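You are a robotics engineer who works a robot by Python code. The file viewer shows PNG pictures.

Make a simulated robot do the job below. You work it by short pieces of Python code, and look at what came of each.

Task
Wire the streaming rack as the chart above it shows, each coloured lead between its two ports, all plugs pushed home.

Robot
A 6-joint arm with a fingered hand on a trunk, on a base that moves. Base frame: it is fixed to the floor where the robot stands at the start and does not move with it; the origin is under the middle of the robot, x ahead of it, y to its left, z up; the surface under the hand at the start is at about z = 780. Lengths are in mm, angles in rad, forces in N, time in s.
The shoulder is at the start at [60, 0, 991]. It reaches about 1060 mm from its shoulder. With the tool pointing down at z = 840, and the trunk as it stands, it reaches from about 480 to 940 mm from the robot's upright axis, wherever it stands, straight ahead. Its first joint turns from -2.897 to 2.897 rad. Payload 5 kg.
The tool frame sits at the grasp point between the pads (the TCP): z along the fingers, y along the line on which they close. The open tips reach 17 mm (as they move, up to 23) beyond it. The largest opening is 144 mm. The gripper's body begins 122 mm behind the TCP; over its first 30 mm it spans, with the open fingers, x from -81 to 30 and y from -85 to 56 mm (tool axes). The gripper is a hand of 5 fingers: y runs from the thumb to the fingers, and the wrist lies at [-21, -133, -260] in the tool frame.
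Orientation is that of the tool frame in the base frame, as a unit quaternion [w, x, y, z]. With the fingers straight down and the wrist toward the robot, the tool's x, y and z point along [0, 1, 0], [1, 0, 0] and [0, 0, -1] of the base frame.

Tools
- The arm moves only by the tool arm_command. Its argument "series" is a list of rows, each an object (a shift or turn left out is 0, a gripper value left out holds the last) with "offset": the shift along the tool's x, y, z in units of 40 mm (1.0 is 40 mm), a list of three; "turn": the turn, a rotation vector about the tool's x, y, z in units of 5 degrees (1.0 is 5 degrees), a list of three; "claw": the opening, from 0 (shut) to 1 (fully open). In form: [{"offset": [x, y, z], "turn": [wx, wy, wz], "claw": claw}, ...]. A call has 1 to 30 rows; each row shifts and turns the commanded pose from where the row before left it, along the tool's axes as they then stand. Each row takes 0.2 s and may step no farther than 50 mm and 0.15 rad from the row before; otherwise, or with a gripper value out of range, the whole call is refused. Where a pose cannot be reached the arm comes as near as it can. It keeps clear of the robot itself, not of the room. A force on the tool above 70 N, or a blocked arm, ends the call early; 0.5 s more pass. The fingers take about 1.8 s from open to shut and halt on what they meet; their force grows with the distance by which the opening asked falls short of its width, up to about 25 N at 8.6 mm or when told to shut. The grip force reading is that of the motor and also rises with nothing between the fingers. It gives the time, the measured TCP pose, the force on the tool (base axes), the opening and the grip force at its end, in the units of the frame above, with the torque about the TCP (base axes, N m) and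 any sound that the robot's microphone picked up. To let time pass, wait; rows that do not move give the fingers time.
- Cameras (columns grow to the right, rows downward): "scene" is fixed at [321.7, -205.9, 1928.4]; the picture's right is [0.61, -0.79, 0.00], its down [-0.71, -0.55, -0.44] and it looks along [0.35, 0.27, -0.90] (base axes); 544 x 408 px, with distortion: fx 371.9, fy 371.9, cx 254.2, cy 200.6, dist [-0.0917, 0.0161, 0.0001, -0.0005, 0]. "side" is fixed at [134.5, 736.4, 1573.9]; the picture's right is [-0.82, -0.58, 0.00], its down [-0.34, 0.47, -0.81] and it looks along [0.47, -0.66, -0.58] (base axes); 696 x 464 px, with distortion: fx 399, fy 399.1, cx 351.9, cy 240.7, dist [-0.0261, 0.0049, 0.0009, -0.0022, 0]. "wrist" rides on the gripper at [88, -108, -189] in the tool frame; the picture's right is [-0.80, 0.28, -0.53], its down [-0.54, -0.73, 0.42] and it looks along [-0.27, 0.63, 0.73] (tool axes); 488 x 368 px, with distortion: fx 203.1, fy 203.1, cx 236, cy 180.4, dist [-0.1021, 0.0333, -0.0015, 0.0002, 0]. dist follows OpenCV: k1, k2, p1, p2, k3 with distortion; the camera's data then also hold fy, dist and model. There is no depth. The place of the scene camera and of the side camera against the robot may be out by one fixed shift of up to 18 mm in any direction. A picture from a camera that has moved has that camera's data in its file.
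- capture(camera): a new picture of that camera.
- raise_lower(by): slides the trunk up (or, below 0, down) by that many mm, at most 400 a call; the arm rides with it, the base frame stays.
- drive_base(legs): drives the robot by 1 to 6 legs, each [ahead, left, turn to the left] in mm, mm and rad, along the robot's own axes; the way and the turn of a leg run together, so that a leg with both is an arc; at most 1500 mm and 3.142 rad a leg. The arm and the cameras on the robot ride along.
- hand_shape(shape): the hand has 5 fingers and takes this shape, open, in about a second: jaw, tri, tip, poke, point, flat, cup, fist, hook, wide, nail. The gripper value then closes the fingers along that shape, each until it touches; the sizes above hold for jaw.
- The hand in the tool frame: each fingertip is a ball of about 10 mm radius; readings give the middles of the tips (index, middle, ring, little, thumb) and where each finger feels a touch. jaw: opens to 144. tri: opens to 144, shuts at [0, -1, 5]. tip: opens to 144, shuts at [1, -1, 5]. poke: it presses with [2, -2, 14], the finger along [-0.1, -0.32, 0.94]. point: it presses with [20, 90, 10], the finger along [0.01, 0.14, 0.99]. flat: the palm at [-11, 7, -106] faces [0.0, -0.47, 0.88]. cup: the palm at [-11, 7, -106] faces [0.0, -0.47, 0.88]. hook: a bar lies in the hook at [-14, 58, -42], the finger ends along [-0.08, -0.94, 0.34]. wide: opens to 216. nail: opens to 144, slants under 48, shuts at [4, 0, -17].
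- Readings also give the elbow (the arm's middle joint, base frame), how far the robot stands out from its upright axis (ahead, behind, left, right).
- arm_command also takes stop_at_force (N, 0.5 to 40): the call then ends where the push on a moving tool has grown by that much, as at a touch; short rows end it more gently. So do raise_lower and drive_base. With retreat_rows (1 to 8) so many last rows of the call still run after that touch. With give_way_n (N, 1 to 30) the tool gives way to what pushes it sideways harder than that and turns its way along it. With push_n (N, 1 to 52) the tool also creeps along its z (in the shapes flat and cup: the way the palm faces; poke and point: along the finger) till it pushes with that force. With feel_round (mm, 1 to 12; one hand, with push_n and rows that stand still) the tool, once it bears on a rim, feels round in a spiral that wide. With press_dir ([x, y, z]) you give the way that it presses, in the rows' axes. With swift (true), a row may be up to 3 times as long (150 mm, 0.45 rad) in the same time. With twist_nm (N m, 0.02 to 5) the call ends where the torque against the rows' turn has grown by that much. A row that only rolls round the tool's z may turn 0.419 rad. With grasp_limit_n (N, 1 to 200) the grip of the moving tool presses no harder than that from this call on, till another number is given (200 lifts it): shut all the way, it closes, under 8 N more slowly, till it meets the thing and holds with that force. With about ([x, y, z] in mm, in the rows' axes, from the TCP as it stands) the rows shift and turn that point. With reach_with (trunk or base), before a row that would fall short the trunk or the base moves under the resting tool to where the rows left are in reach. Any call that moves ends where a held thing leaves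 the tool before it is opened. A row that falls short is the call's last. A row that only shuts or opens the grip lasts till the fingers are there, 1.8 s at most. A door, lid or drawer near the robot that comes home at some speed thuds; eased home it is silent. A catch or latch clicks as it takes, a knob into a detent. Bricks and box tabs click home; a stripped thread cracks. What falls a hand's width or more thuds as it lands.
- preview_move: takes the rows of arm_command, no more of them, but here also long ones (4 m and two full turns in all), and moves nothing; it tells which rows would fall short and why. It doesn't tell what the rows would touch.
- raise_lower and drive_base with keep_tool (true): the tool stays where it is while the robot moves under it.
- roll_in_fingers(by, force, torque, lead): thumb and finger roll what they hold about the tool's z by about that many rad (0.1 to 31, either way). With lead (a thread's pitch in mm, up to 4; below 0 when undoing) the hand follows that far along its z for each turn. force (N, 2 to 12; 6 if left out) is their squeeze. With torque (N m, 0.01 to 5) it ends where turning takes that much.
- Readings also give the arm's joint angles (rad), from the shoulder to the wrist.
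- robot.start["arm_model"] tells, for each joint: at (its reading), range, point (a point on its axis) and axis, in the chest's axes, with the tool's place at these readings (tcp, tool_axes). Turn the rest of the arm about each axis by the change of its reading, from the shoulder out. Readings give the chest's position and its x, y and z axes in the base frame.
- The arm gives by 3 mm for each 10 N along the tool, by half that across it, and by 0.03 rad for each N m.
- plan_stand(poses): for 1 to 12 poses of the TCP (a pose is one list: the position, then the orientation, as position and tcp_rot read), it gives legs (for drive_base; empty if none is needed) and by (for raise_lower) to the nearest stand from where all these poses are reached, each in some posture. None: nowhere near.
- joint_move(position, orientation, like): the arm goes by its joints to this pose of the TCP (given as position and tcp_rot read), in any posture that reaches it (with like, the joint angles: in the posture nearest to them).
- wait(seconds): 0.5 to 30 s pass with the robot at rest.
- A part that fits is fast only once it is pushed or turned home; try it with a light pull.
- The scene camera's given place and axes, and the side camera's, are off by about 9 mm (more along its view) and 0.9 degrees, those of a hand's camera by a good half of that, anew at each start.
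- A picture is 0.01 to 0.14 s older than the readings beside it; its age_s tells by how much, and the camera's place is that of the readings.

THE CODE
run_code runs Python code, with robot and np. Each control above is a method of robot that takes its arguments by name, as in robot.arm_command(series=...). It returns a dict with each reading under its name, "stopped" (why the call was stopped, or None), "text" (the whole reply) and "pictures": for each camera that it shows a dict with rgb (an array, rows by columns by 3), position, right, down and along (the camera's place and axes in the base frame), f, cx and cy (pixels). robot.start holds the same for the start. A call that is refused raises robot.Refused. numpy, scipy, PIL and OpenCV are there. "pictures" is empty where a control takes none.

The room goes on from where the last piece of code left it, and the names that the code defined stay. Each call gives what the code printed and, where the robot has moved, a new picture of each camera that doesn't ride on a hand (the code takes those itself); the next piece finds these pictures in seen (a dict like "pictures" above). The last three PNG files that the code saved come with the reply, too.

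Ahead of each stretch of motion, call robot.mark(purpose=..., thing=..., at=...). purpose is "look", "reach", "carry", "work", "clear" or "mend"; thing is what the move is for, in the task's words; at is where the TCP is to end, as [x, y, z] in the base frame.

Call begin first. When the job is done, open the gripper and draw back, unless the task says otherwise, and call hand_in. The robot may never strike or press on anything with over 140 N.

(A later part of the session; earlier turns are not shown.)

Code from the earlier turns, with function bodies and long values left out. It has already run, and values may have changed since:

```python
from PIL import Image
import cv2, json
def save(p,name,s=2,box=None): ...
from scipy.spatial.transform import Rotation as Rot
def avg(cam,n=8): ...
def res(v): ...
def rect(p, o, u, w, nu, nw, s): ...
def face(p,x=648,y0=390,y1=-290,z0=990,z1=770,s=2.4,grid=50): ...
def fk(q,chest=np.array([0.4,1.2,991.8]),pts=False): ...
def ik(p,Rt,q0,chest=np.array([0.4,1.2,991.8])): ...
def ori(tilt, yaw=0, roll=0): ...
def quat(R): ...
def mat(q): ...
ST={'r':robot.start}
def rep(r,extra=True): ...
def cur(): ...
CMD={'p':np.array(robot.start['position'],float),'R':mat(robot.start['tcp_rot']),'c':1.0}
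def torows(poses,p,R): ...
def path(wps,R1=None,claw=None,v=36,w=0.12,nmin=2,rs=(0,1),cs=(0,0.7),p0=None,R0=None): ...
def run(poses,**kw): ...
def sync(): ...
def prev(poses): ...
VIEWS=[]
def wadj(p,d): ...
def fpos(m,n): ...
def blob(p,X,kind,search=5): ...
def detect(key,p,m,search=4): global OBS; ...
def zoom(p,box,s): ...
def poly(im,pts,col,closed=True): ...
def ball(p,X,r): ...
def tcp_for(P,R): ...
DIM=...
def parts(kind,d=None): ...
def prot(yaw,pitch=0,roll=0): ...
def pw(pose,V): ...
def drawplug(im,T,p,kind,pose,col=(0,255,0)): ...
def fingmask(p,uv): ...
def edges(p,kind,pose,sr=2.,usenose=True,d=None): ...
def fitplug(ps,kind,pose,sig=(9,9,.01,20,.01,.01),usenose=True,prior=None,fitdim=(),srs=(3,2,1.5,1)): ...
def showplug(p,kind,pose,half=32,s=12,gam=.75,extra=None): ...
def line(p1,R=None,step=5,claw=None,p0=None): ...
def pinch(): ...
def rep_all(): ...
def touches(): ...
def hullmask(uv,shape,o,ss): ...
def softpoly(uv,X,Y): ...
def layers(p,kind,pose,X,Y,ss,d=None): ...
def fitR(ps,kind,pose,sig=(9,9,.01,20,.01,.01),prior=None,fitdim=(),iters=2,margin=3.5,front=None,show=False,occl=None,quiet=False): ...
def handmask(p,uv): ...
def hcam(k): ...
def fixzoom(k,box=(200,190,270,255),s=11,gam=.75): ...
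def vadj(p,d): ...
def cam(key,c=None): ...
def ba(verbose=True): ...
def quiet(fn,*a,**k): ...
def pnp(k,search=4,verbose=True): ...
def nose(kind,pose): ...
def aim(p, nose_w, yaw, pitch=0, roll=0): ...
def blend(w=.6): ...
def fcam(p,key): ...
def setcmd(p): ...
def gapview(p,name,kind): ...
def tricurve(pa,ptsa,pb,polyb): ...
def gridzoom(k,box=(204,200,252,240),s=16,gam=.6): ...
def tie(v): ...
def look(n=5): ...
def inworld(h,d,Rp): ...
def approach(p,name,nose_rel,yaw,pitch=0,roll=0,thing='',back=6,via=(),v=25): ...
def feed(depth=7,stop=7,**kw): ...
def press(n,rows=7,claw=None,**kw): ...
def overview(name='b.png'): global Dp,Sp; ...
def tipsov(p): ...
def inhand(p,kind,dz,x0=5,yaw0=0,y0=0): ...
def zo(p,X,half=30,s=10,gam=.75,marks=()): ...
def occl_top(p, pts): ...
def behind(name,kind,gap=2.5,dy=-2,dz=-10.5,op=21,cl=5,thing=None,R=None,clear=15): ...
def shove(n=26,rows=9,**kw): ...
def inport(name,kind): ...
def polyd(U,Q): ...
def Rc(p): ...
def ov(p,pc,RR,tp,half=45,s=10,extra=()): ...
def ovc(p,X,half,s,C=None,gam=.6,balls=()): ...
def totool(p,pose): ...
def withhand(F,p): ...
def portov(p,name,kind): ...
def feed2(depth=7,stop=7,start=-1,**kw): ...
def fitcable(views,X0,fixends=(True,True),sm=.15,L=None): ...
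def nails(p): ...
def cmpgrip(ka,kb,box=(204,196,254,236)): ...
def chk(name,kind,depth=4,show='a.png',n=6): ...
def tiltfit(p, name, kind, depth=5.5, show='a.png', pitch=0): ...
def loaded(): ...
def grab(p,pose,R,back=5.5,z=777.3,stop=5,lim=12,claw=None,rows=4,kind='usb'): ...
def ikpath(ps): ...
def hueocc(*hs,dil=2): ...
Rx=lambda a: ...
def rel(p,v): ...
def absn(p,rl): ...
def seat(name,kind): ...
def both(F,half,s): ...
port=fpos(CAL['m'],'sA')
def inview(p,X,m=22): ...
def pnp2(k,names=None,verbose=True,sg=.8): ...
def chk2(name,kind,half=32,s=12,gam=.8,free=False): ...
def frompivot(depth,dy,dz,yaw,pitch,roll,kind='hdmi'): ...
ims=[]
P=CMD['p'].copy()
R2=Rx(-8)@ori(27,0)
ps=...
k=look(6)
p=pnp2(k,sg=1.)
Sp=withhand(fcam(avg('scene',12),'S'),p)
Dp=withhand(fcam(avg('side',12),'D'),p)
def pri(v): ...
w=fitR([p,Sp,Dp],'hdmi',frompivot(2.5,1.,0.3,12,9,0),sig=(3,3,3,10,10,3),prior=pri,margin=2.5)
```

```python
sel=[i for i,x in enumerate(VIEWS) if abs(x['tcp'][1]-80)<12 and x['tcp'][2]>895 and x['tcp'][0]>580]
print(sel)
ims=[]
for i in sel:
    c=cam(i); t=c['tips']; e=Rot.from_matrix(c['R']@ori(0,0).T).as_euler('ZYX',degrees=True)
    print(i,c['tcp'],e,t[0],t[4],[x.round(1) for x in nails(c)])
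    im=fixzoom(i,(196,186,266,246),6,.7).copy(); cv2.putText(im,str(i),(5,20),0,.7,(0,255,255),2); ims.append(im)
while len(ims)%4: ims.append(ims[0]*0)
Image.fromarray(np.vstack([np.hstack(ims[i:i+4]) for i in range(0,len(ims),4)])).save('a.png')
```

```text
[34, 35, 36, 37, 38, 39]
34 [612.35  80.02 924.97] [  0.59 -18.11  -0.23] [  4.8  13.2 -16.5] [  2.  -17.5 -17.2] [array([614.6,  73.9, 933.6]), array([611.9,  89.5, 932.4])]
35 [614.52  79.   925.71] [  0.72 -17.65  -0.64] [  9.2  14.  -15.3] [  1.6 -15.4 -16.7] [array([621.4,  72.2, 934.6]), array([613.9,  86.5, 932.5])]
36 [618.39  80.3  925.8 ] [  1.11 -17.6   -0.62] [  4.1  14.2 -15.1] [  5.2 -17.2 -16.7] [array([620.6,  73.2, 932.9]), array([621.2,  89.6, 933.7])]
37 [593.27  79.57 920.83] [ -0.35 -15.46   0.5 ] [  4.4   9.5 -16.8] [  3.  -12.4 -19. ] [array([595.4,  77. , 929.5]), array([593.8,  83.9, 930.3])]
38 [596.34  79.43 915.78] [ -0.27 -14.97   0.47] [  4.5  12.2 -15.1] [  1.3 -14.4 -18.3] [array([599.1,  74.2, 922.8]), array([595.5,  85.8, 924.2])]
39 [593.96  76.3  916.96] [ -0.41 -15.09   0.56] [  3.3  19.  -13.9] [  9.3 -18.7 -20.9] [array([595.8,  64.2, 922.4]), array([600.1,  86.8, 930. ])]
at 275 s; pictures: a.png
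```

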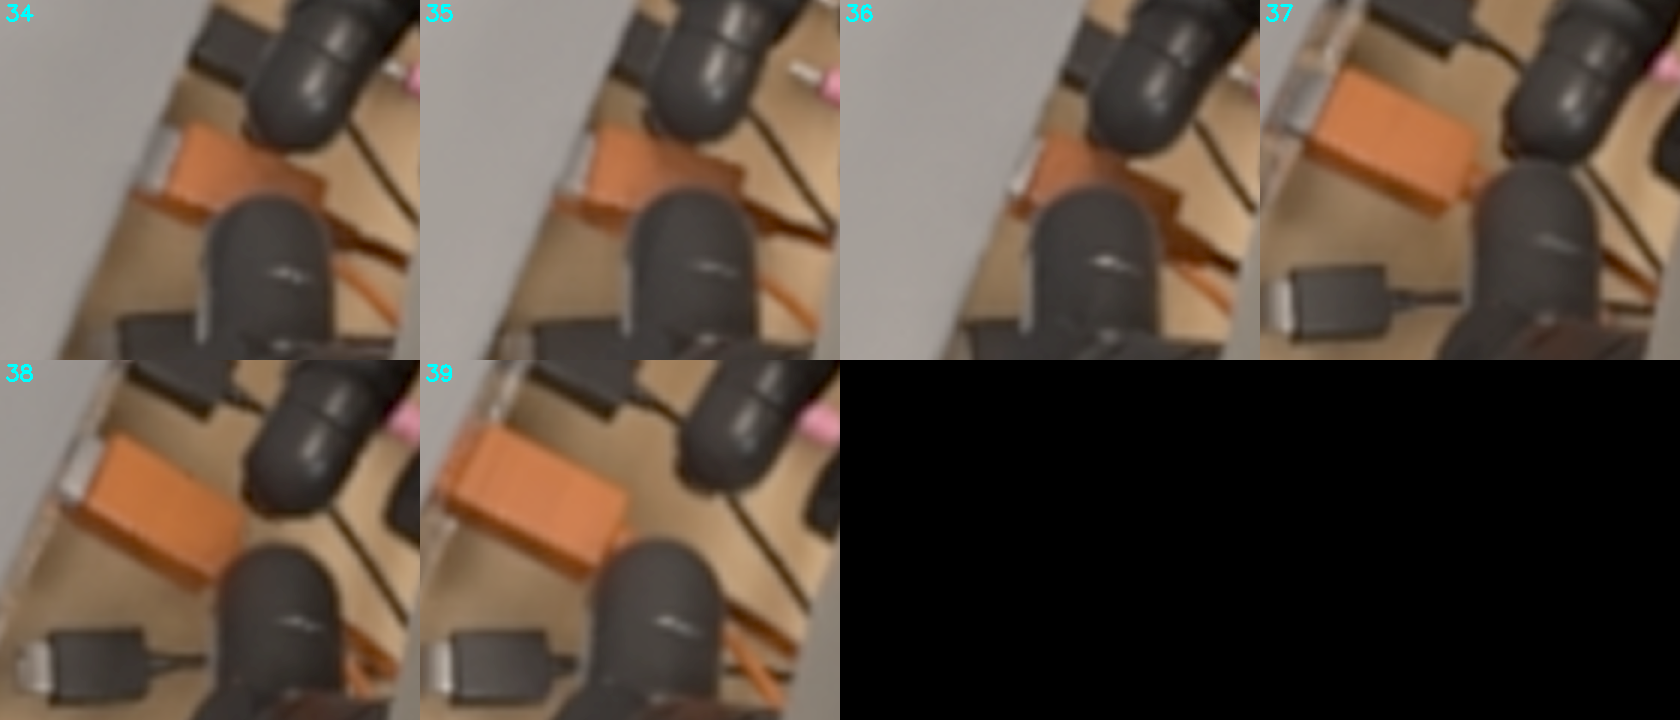

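```python
setcmd(p); CMD['p']=np.array([588.3,-114.1,917.7])
M=prot(11.6,9.9,-3); Rrel=Rx(-6)@ori(28,-6)
Trel=np.array([-14.3,-(Rrel@[3,-.6,-7])[1],-7.5]); Rg=M@Rrel; G=w[:3]+M@Trel; print(Trel,G)
ps=path([G-M@[8,0,0],G],Rg,claw=25/140,v=8,w=.08,rs=(0,.6),cs=(0,.3))
print(len(ps)); ikpath(ps); prev(ps)
robot.mark(purpose='mend',thing='white lead, first plug cocked in selector IN A',at=[float(x) for x in G])
r=run(ps,stop_at_force=4); touches()
k=look(6); p=pnp2(k,sg=1.)
w1=fitR([p],'hdmi',w,sig=(3,3,.3,10,3,3),prior=pri); print('   nose-port',nose('hdmi',w1)-port, 'tcp in plug',prot(*w1[3:]).T@(p['tcp']-w1[:3]))
print([prot(*w1[3:]).T@(x-w1[:3]) for x in nails(p)])
Image.fromarray(showplug(p,'hdmi',w1,half=36,s=11,gam=.8,extra=portov(p,'sA','hdmi'))).save('a.png')
```

```text
[-14.3   -1.45  -7.5 ] [ 602.54 -113.98  916.62]
6
max err 2.3771844099970258e-11
every row is in reach
fingertips at the last pose, as now bent (base frame): [[597.0, -132.0, 934.0], [549.0, -105.0, 960.0], [524.0, -104.0, 955.0], [505.0, -104.0, 951.0], [591.0, -90.0, 930.0]]
t 276.6 p [602.4, -112.2, 916.2] F [0.7, 1.1, 0.2] T [0.01, 0.01, 0.0] open 24.9 grip 0.1 stop None
  > joints allow a turn about the tool's z of: [3.316, -0.524]
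   meas-cmd [-0.14  1.78 -0.42] deg [-0.06 -0.2   0.23] tips [3.2, 22.3, -16.2] [3.0, -23.7, -18.2]
pnp2 109 ['xUSB', 'mVID', 'sB'] 8 d [-0.5  -0.81 -0.16] sd [0.23 0.16 0.39] res [-1.6 -0.4 -0.1  0.3 -1.  -1.7 -0.7  0.3  0.9 -0.4  0.9 -0.7 -0.7 -0.4  0.3  0.4 -0.1  1.1  1.1 -0.5 -0.1  1.3] true tcp [ 601.17 -113.81  916.47] cmd [ 602.54 -113.98  916.62]
hdmi pose [ 613.85 -107.97  928.15    8.26    5.35   -3.88] sd [0.08 0.12 0.15 0.3  0.38 0.51] rms 1.19 {}
   nose-port [1.65 1.22 0.26] tcp in plug [-14.42  -3.24 -10.62]
[array([-16.54, -17.81,  -1.71]), array([-15.51,  13.14,  -3.35])]
at 277 s; pictures: scene, side, a.png
```

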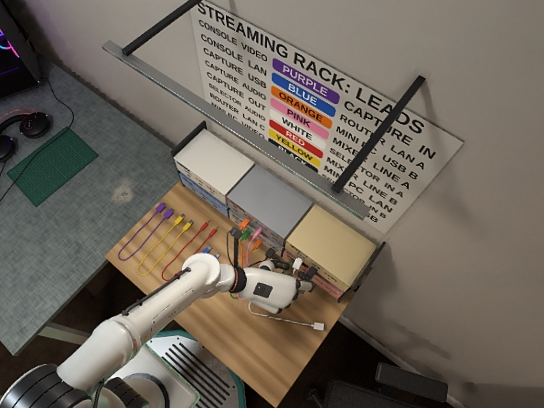

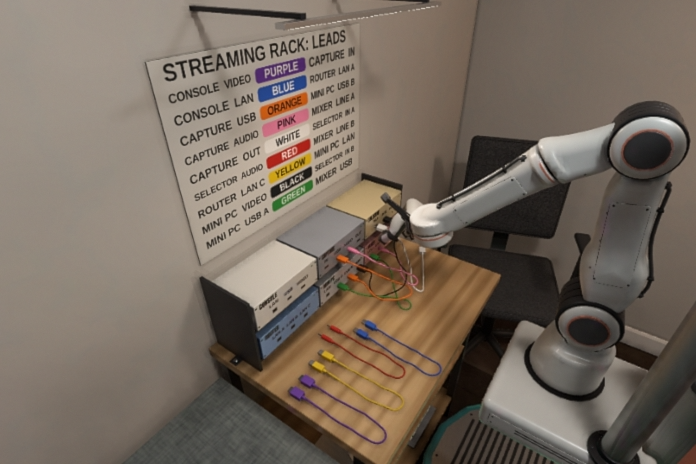

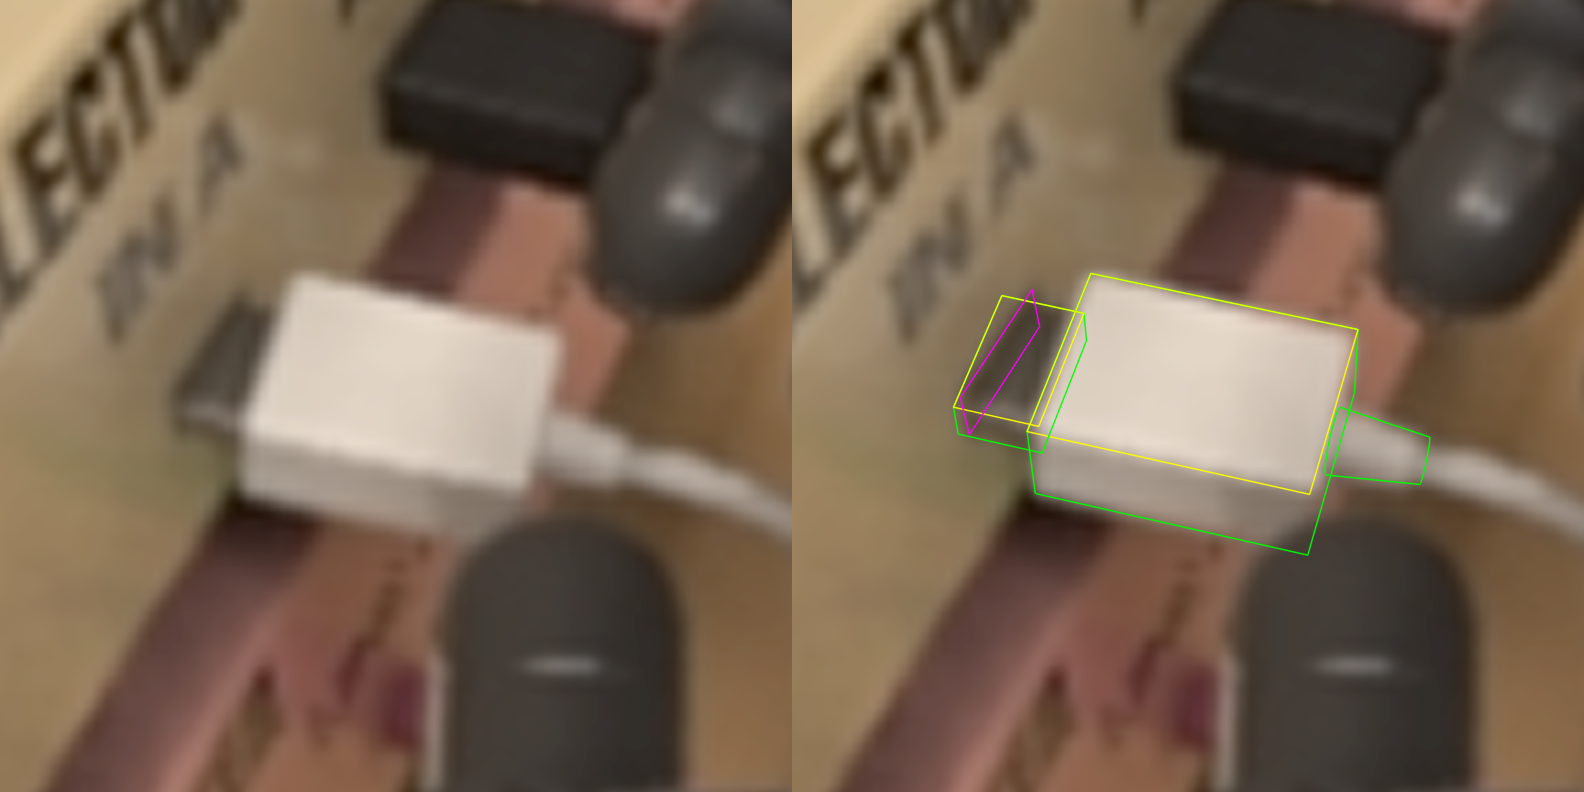

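```python
Sp2=withhand(fcam(avg('scene',12),'S'),p);Dp2=withhand(fcam(avg('side',12),'D'),p)
for views in ([p,cam(108)],[p,Sp2,Dp2],[Sp2,Dp2],[Sp,Dp]):
    w1=fitR(views,'hdmi',w,sig=(3,3,3,10,10,3),prior=pri,margin=2.5); print('   nose-port',nose('hdmi',w1)-port, 'tcp in plug',prot(*w1[3:]).T@(p['tcp']-w1[:3]))
w1=fitR([p,Sp2,Dp2],'hdmi',w,sig=(3,3,3,10,10,3),prior=pri,margin=2.5,quiet=True)
Image.fromarray(np.vstack([showplug(Sp2,'hdmi',w1,half=16,s=24),showplug(Dp2,'hdmi',w1,half=16,s=24)])).save('b.png')
Image.fromarray(np.vstack([np.hstack([zo(F,w[:3],16,24) for F in (Sp,Sp2)]),np.hstack([zo(F,w[:3],16,24) for F in (Dp,Dp2)])])).save('c.png')
```

```text
hdmi pose [ 614.13 -108.32  927.83    9.12    6.16   -3.5 ] sd [0.06 0.09 0.11 0.21 0.28 0.34] rms 1.33 {}
   nose-port [1.86 1.18 0.25] tcp in plug [-14.81  -2.75 -10.01]
hdmi pose [ 614.63 -109.14  926.73   10.25    7.69   -4.54] sd [0.05 0.06 0.09 0.18 0.33 0.49] rms 1.37 {}
   nose-port [ 2.22  0.78 -0.26] tcp in plug [-15.33  -1.53  -8.43]
hdmi pose [ 614.54 -109.6   927.34   11.44    7.55   -7.67] sd [0.13 0.07 0.21 0.21 0.55 1.59] rms 1.83 {}
   nose-port [2.05 0.77 0.29] tcp in plug [-15.25  -0.27  -9.06]
hdmi pose [ 614.41 -109.92  927.82   12.31    6.3    -3.18] sd [0.19 0.08 0.21 0.23 0.55 1.45] rms 2.01 {}
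   nose-port [1.91 0.78 0.29] tcp in plug [-14.93  -0.43  -9.8 ]
at 277 s; pictures: b.png, c.png
```

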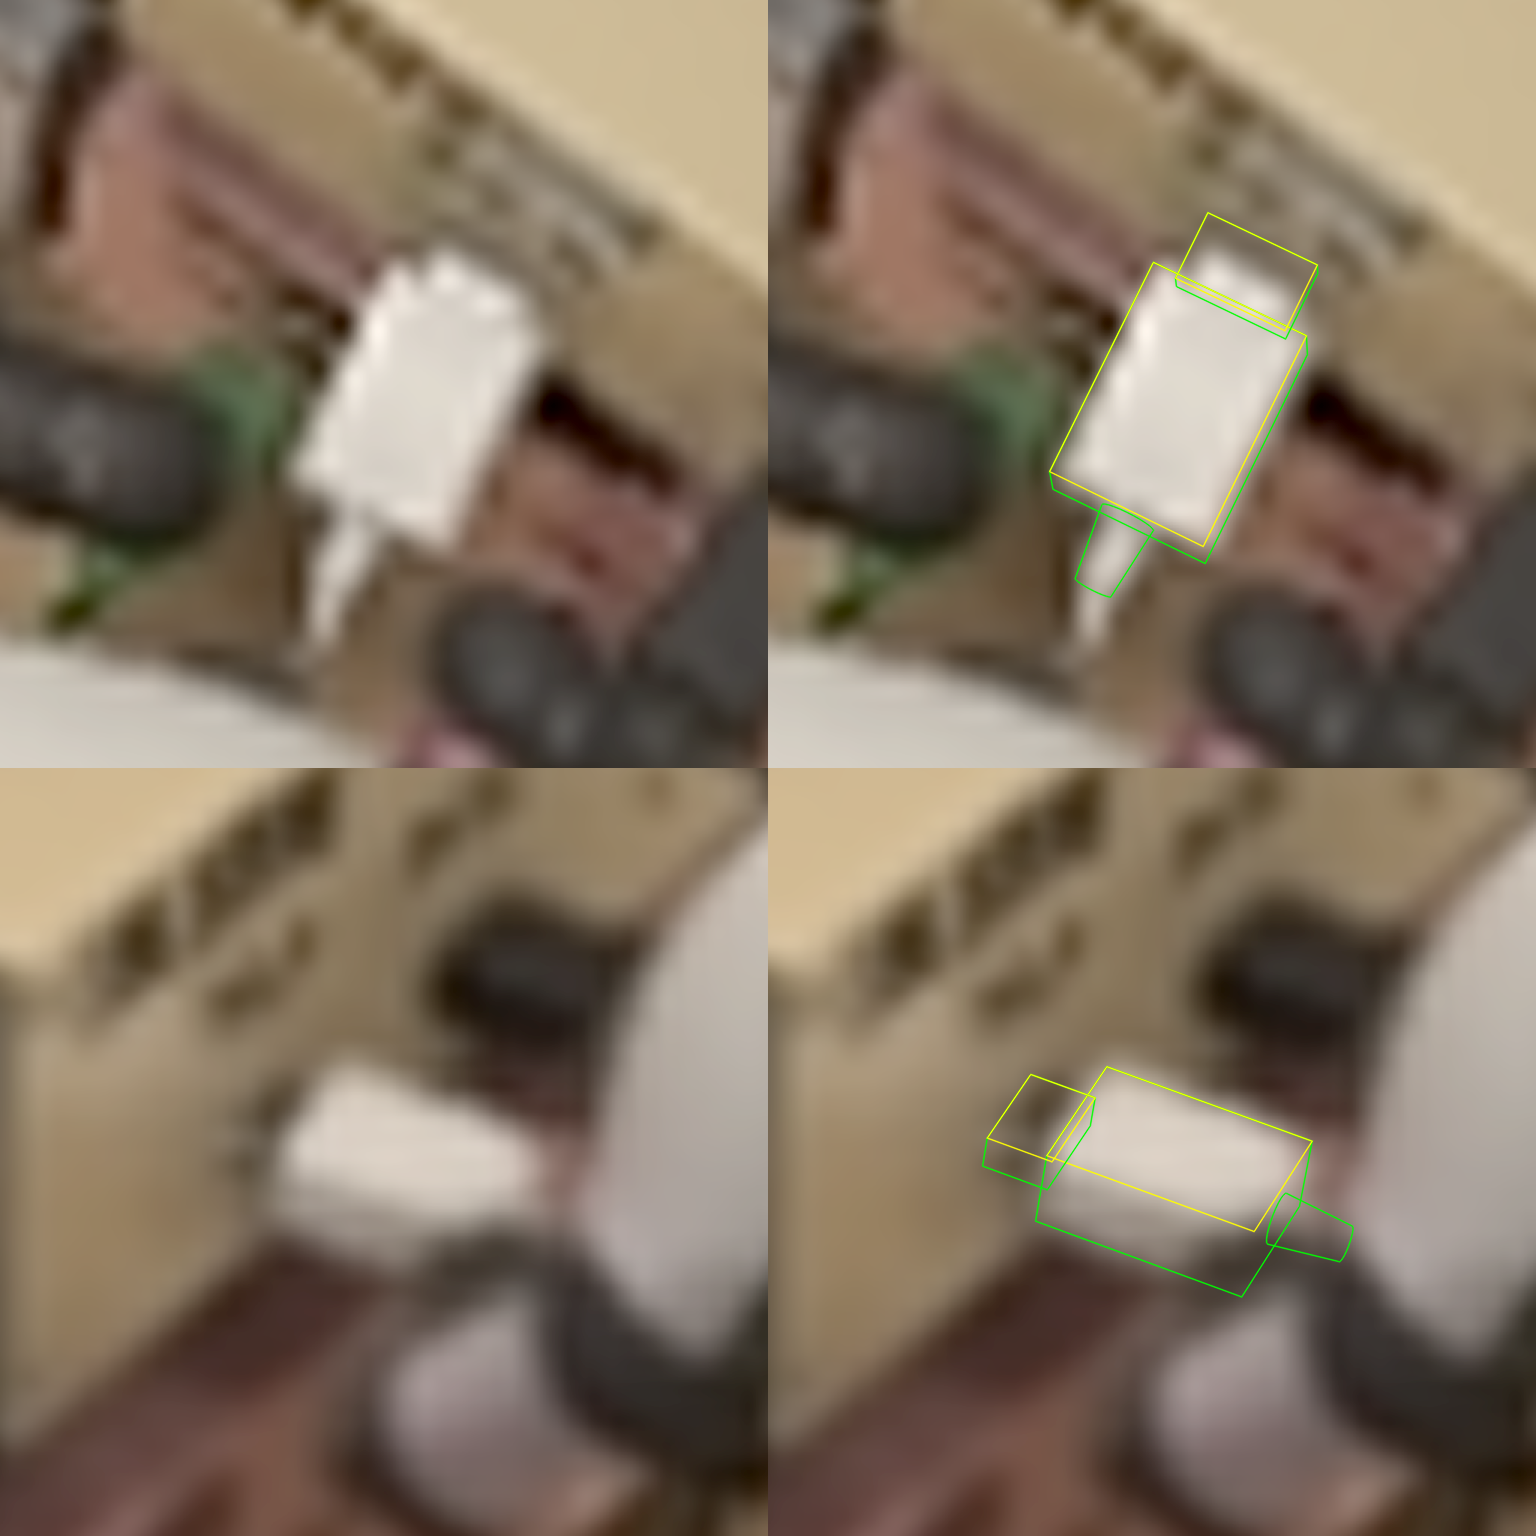

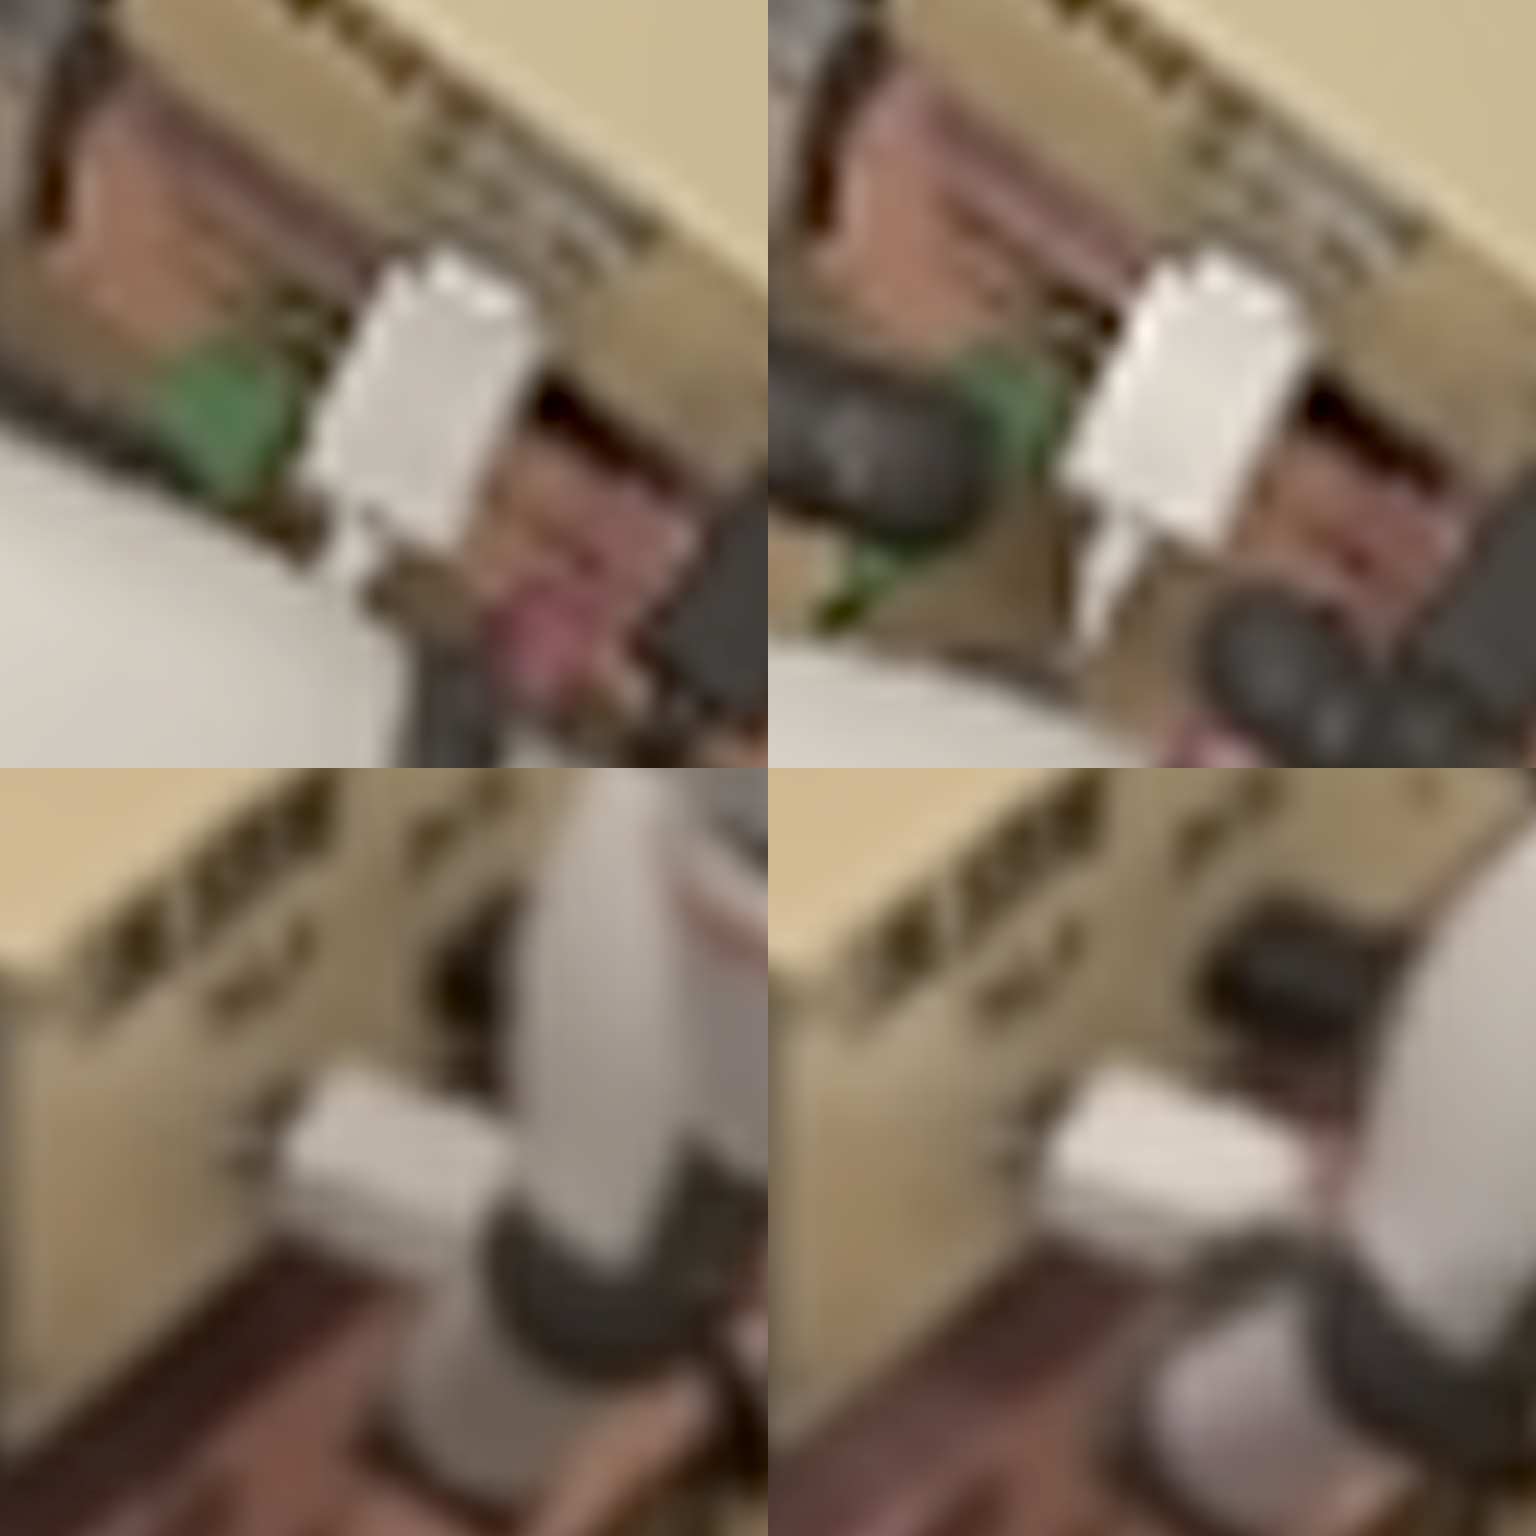

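```python
w=np.r_[w1[:3]+[0,0,.2],10.3,7.5,-4]; M=prot(*w[3:]); setcmd(p); R=CMD['R'].copy()
G=p['tcp']+M@[1.8,0,1.3]
r=run([(G,R,None),(G,R,0.),(G,R,0.),(G,R,0.)],grasp_limit_n=10); touches()
k=look(6); p=pnp2(k,sg=1.)
Sp2=withhand(fcam(avg('scene',12),'S'),p);Dp2=withhand(fcam(avg('side',12),'D'),p)
w1=fitR([p,Sp2,Dp2],'hdmi',w,sig=(3,3,3,10,10,3),prior=pri,margin=2.5); print('   nose-port',nose('hdmi',w1)-port, 'tcp in plug',prot(*w1[3:]).T@(p['tcp']-w1[:3]))
Image.fromarray(showplug(p,'hdmi',w1,half=36,s=11,gam=.8,extra=portov(p,'sA','hdmi'))).save('a.png')
Image.fromarray(np.vstack([showplug(Sp2,'hdmi',w1,half=16,s=24),showplug(Dp2,'hdmi',w1,half=16,s=24)])).save('b.png')
```

```text
t 278.7 p [601.7, -112.4, 918.3] F [-2.3, -0.3, 0.9] T [0.02, -0.01, -0.02] open 11.1 grip 10.3 stop None
  > mean force: [-1.54, 0.04, 0.38]
  > touch: [[4.5, 8.9, -6.1], -, -, -, [2.7, -11.5, -7.5]]
  > joints allow a turn about the tool's z of: [3.142, -0.698]
   meas-cmd [-1.04  1.03  0.31] deg [ 0.05 -0.07  0.05] tips [4.6, 15.2, -16.9] [3.2, -18.7, -17.7]
touch world [[601.9, -120.2, 927.0], None, None, None, [598.1, -100.2, 924.2]]
pnp2 110 ['xUSB', 'mVID', 'sB'] 7 d [-1.44  0.2   0.12] sd [0.24 0.17 0.39] res [ 0.  -0.7  0.1  0.7 -1.4 -1.7 -0.6  0.2  0.5 -0.4 -0.8 -0.4  0.5  0.3 -0.3  0.8  1.6 -0.7  0.1  0.9] true tcp [ 601.79 -113.41  918.43] cmd [ 602.74 -113.43  917.99]
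hdmi pose [ 613.65 -108.13  926.87    7.8     8.7    -5.91] sd [0.06 0.07 0.09 0.2  0.28 0.56] rms 1.37 {}
   nose-port [1.33 0.85 0.26] tcp in plug [-13.6   -2.93  -6.79]
at 279 s; pictures: scene, side, a.png, b.png
```

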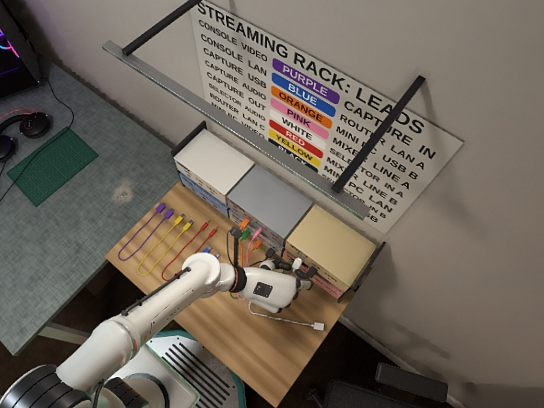

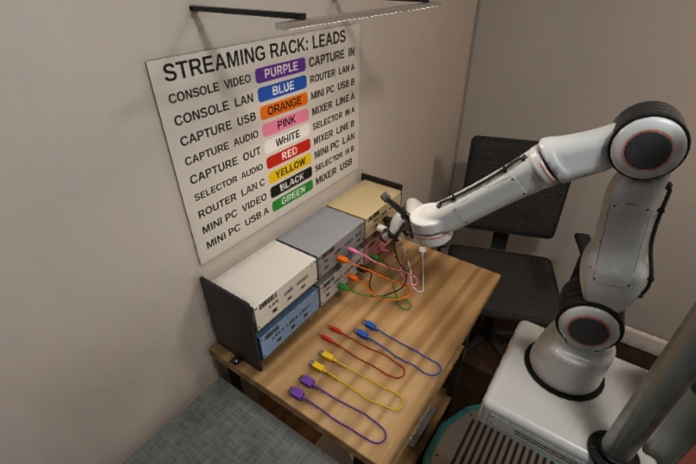

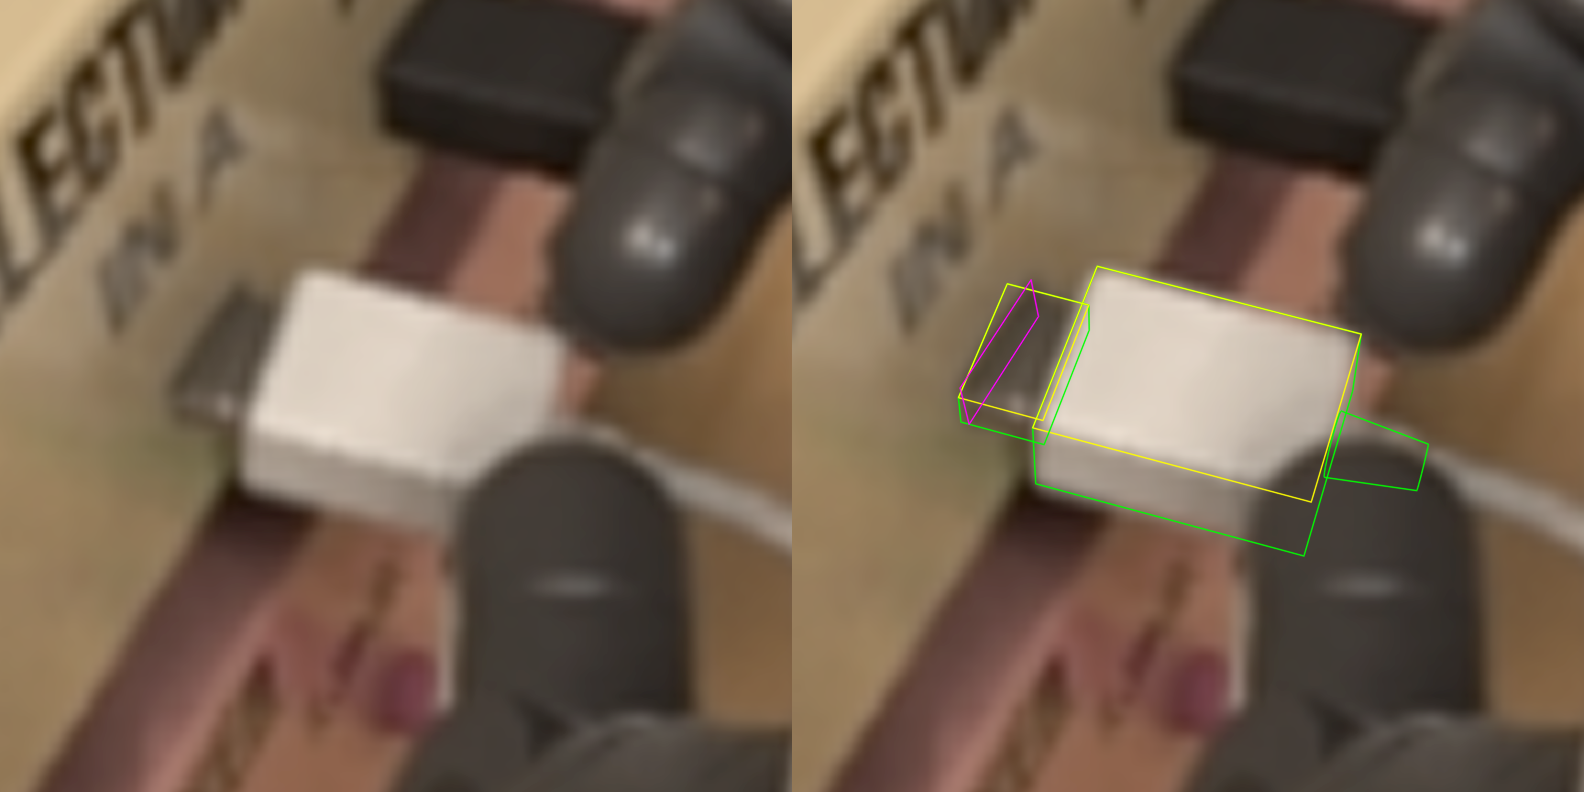

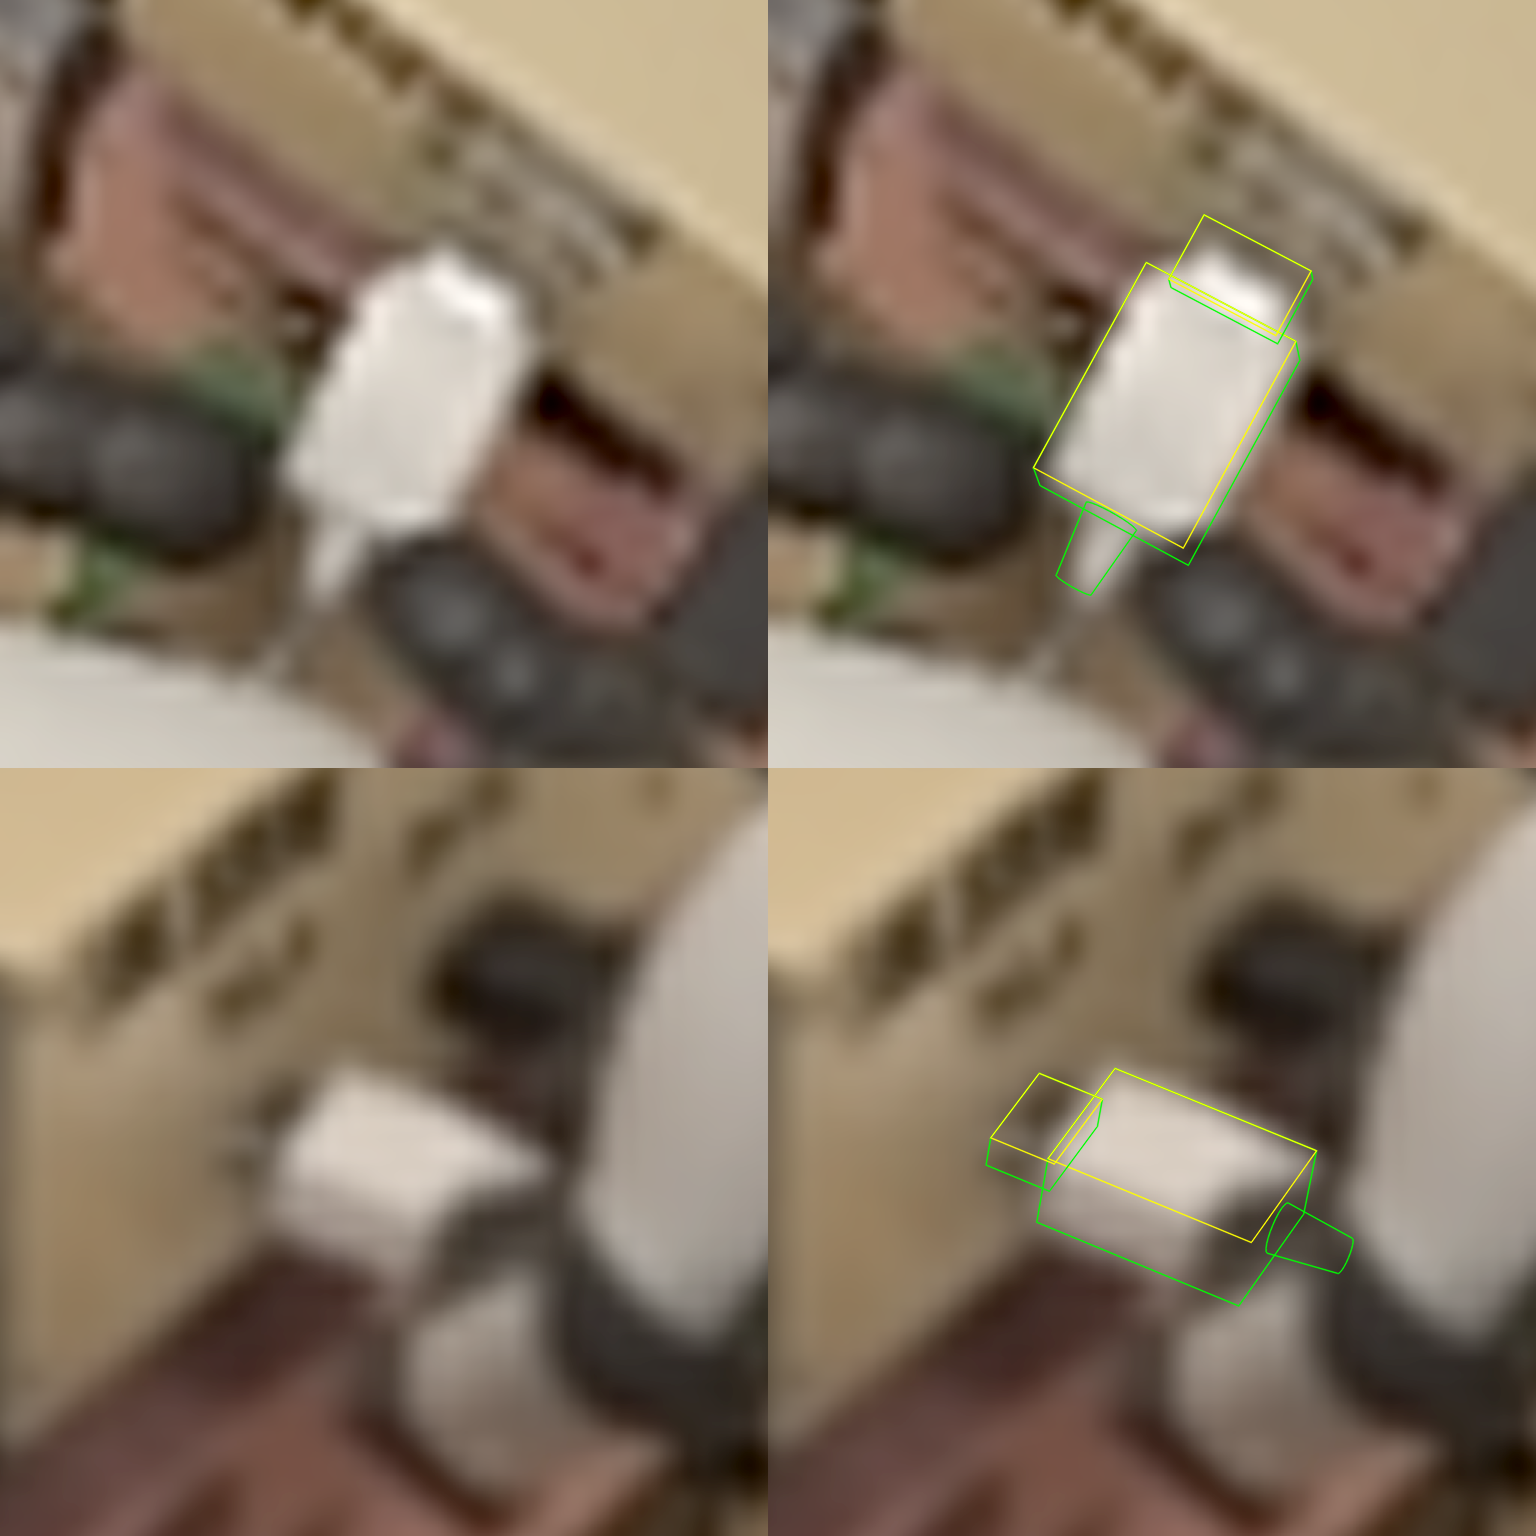

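```python
w=np.r_[w1[:3],8.6,8.5,-4.]; M=prot(*w[3:]); N=nose('hdmi',w1); setcmd(p); CMD['p']=CMD['p']+[.5,0,0]
P0=CMD['p'].copy(); R0=CMD['R'].copy(); rv=Rot.from_matrix(M.T).as_rotvec()
ps=[]
for f in (.15,.4,.65,.87,1.):
    Q=Rot.from_rotvec(rv*f).as_matrix(); ps.append((N+Q@(P0-N)+[.7*f,0,0],Q@R0,None))
print(ps[-1][0])
robot.mark(purpose='mend',thing='white lead, first plug cocked in selector IN A',at=[float(x) for x in ps[-1][0]])
r=run(ps,grasp_limit_n=12); touches()
k=look(6); p=pnp2(k,sg=1.)
Sp2=withhand(fcam(avg('scene',12),'S'),p);Dp2=withhand(fcam(avg('side',12),'D'),p)
w1=fitR([p,Sp2],'hdmi',frompivot(2,.8,0,0,0,0),sig=(3,3,3,10,10,3),prior=pri,margin=2.5); print('   nose-port',nose('hdmi',w1)-port, 'tcp in plug',prot(*w1[3:]).T@(p['tcp']-w1[:3]))
Image.fromarray(showplug(p,'hdmi',w1,half=36,s=11,gam=.8,extra=portov(p,'sA','hdmi'))).save('a.png')
Image.fromarray(np.vstack([showplug(Sp2,'hdmi',w1,half=16,s=24),showplug(Dp2,'hdmi',w1,half=16,s=24)])).save('b.png')
```

```text
[ 600.76 -107.89  923.37]
t 280.0 p [601.6, -107.5, 923.3] F [-4.8, -1.7, -1.0] T [0.01, -0.06, -0.06] open 10.6 grip 12.1 stop None
  > touch: [[4.7, 8.8, -5.2], -, -, -, [2.6, -11.2, -7.2]]
  > joints allow a turn about the tool's z of: [2.443, -1.047]
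   meas-cmd [ 0.84  0.39 -0.07] deg [ 0.07  0.16 -0.11] tips [4.9, 14.9, -15.8] [3.2, -18.7, -17.7]
touch world [[602.6, -115.8, 930.8], None, None, None, [600.9, -95.7, 930.0]]
pnp2 111 ['xUSB', 'mVID', 'sB'] 1 d [-0.79  0.32  0.02] sd [0.2  0.29 0.63] res [ 0.  -1.2  0.8  0.2 -0.2 -1.  -0.2  1. ] true tcp [ 599.75 -108.77  922.65] cmd [ 600.76 -107.89  923.37]
hdmi pose [ 613.47 -105.58  929.32    0.97    0.71   -1.28] sd [0.05 0.07 0.11 0.17 0.43 0.52] rms 1.35 {}
   nose-port [ 1.6   0.8  -0.37] tcp in plug [-13.86  -2.81  -6.56]
at 280 s; pictures: scene, side, a.png, b.png
```

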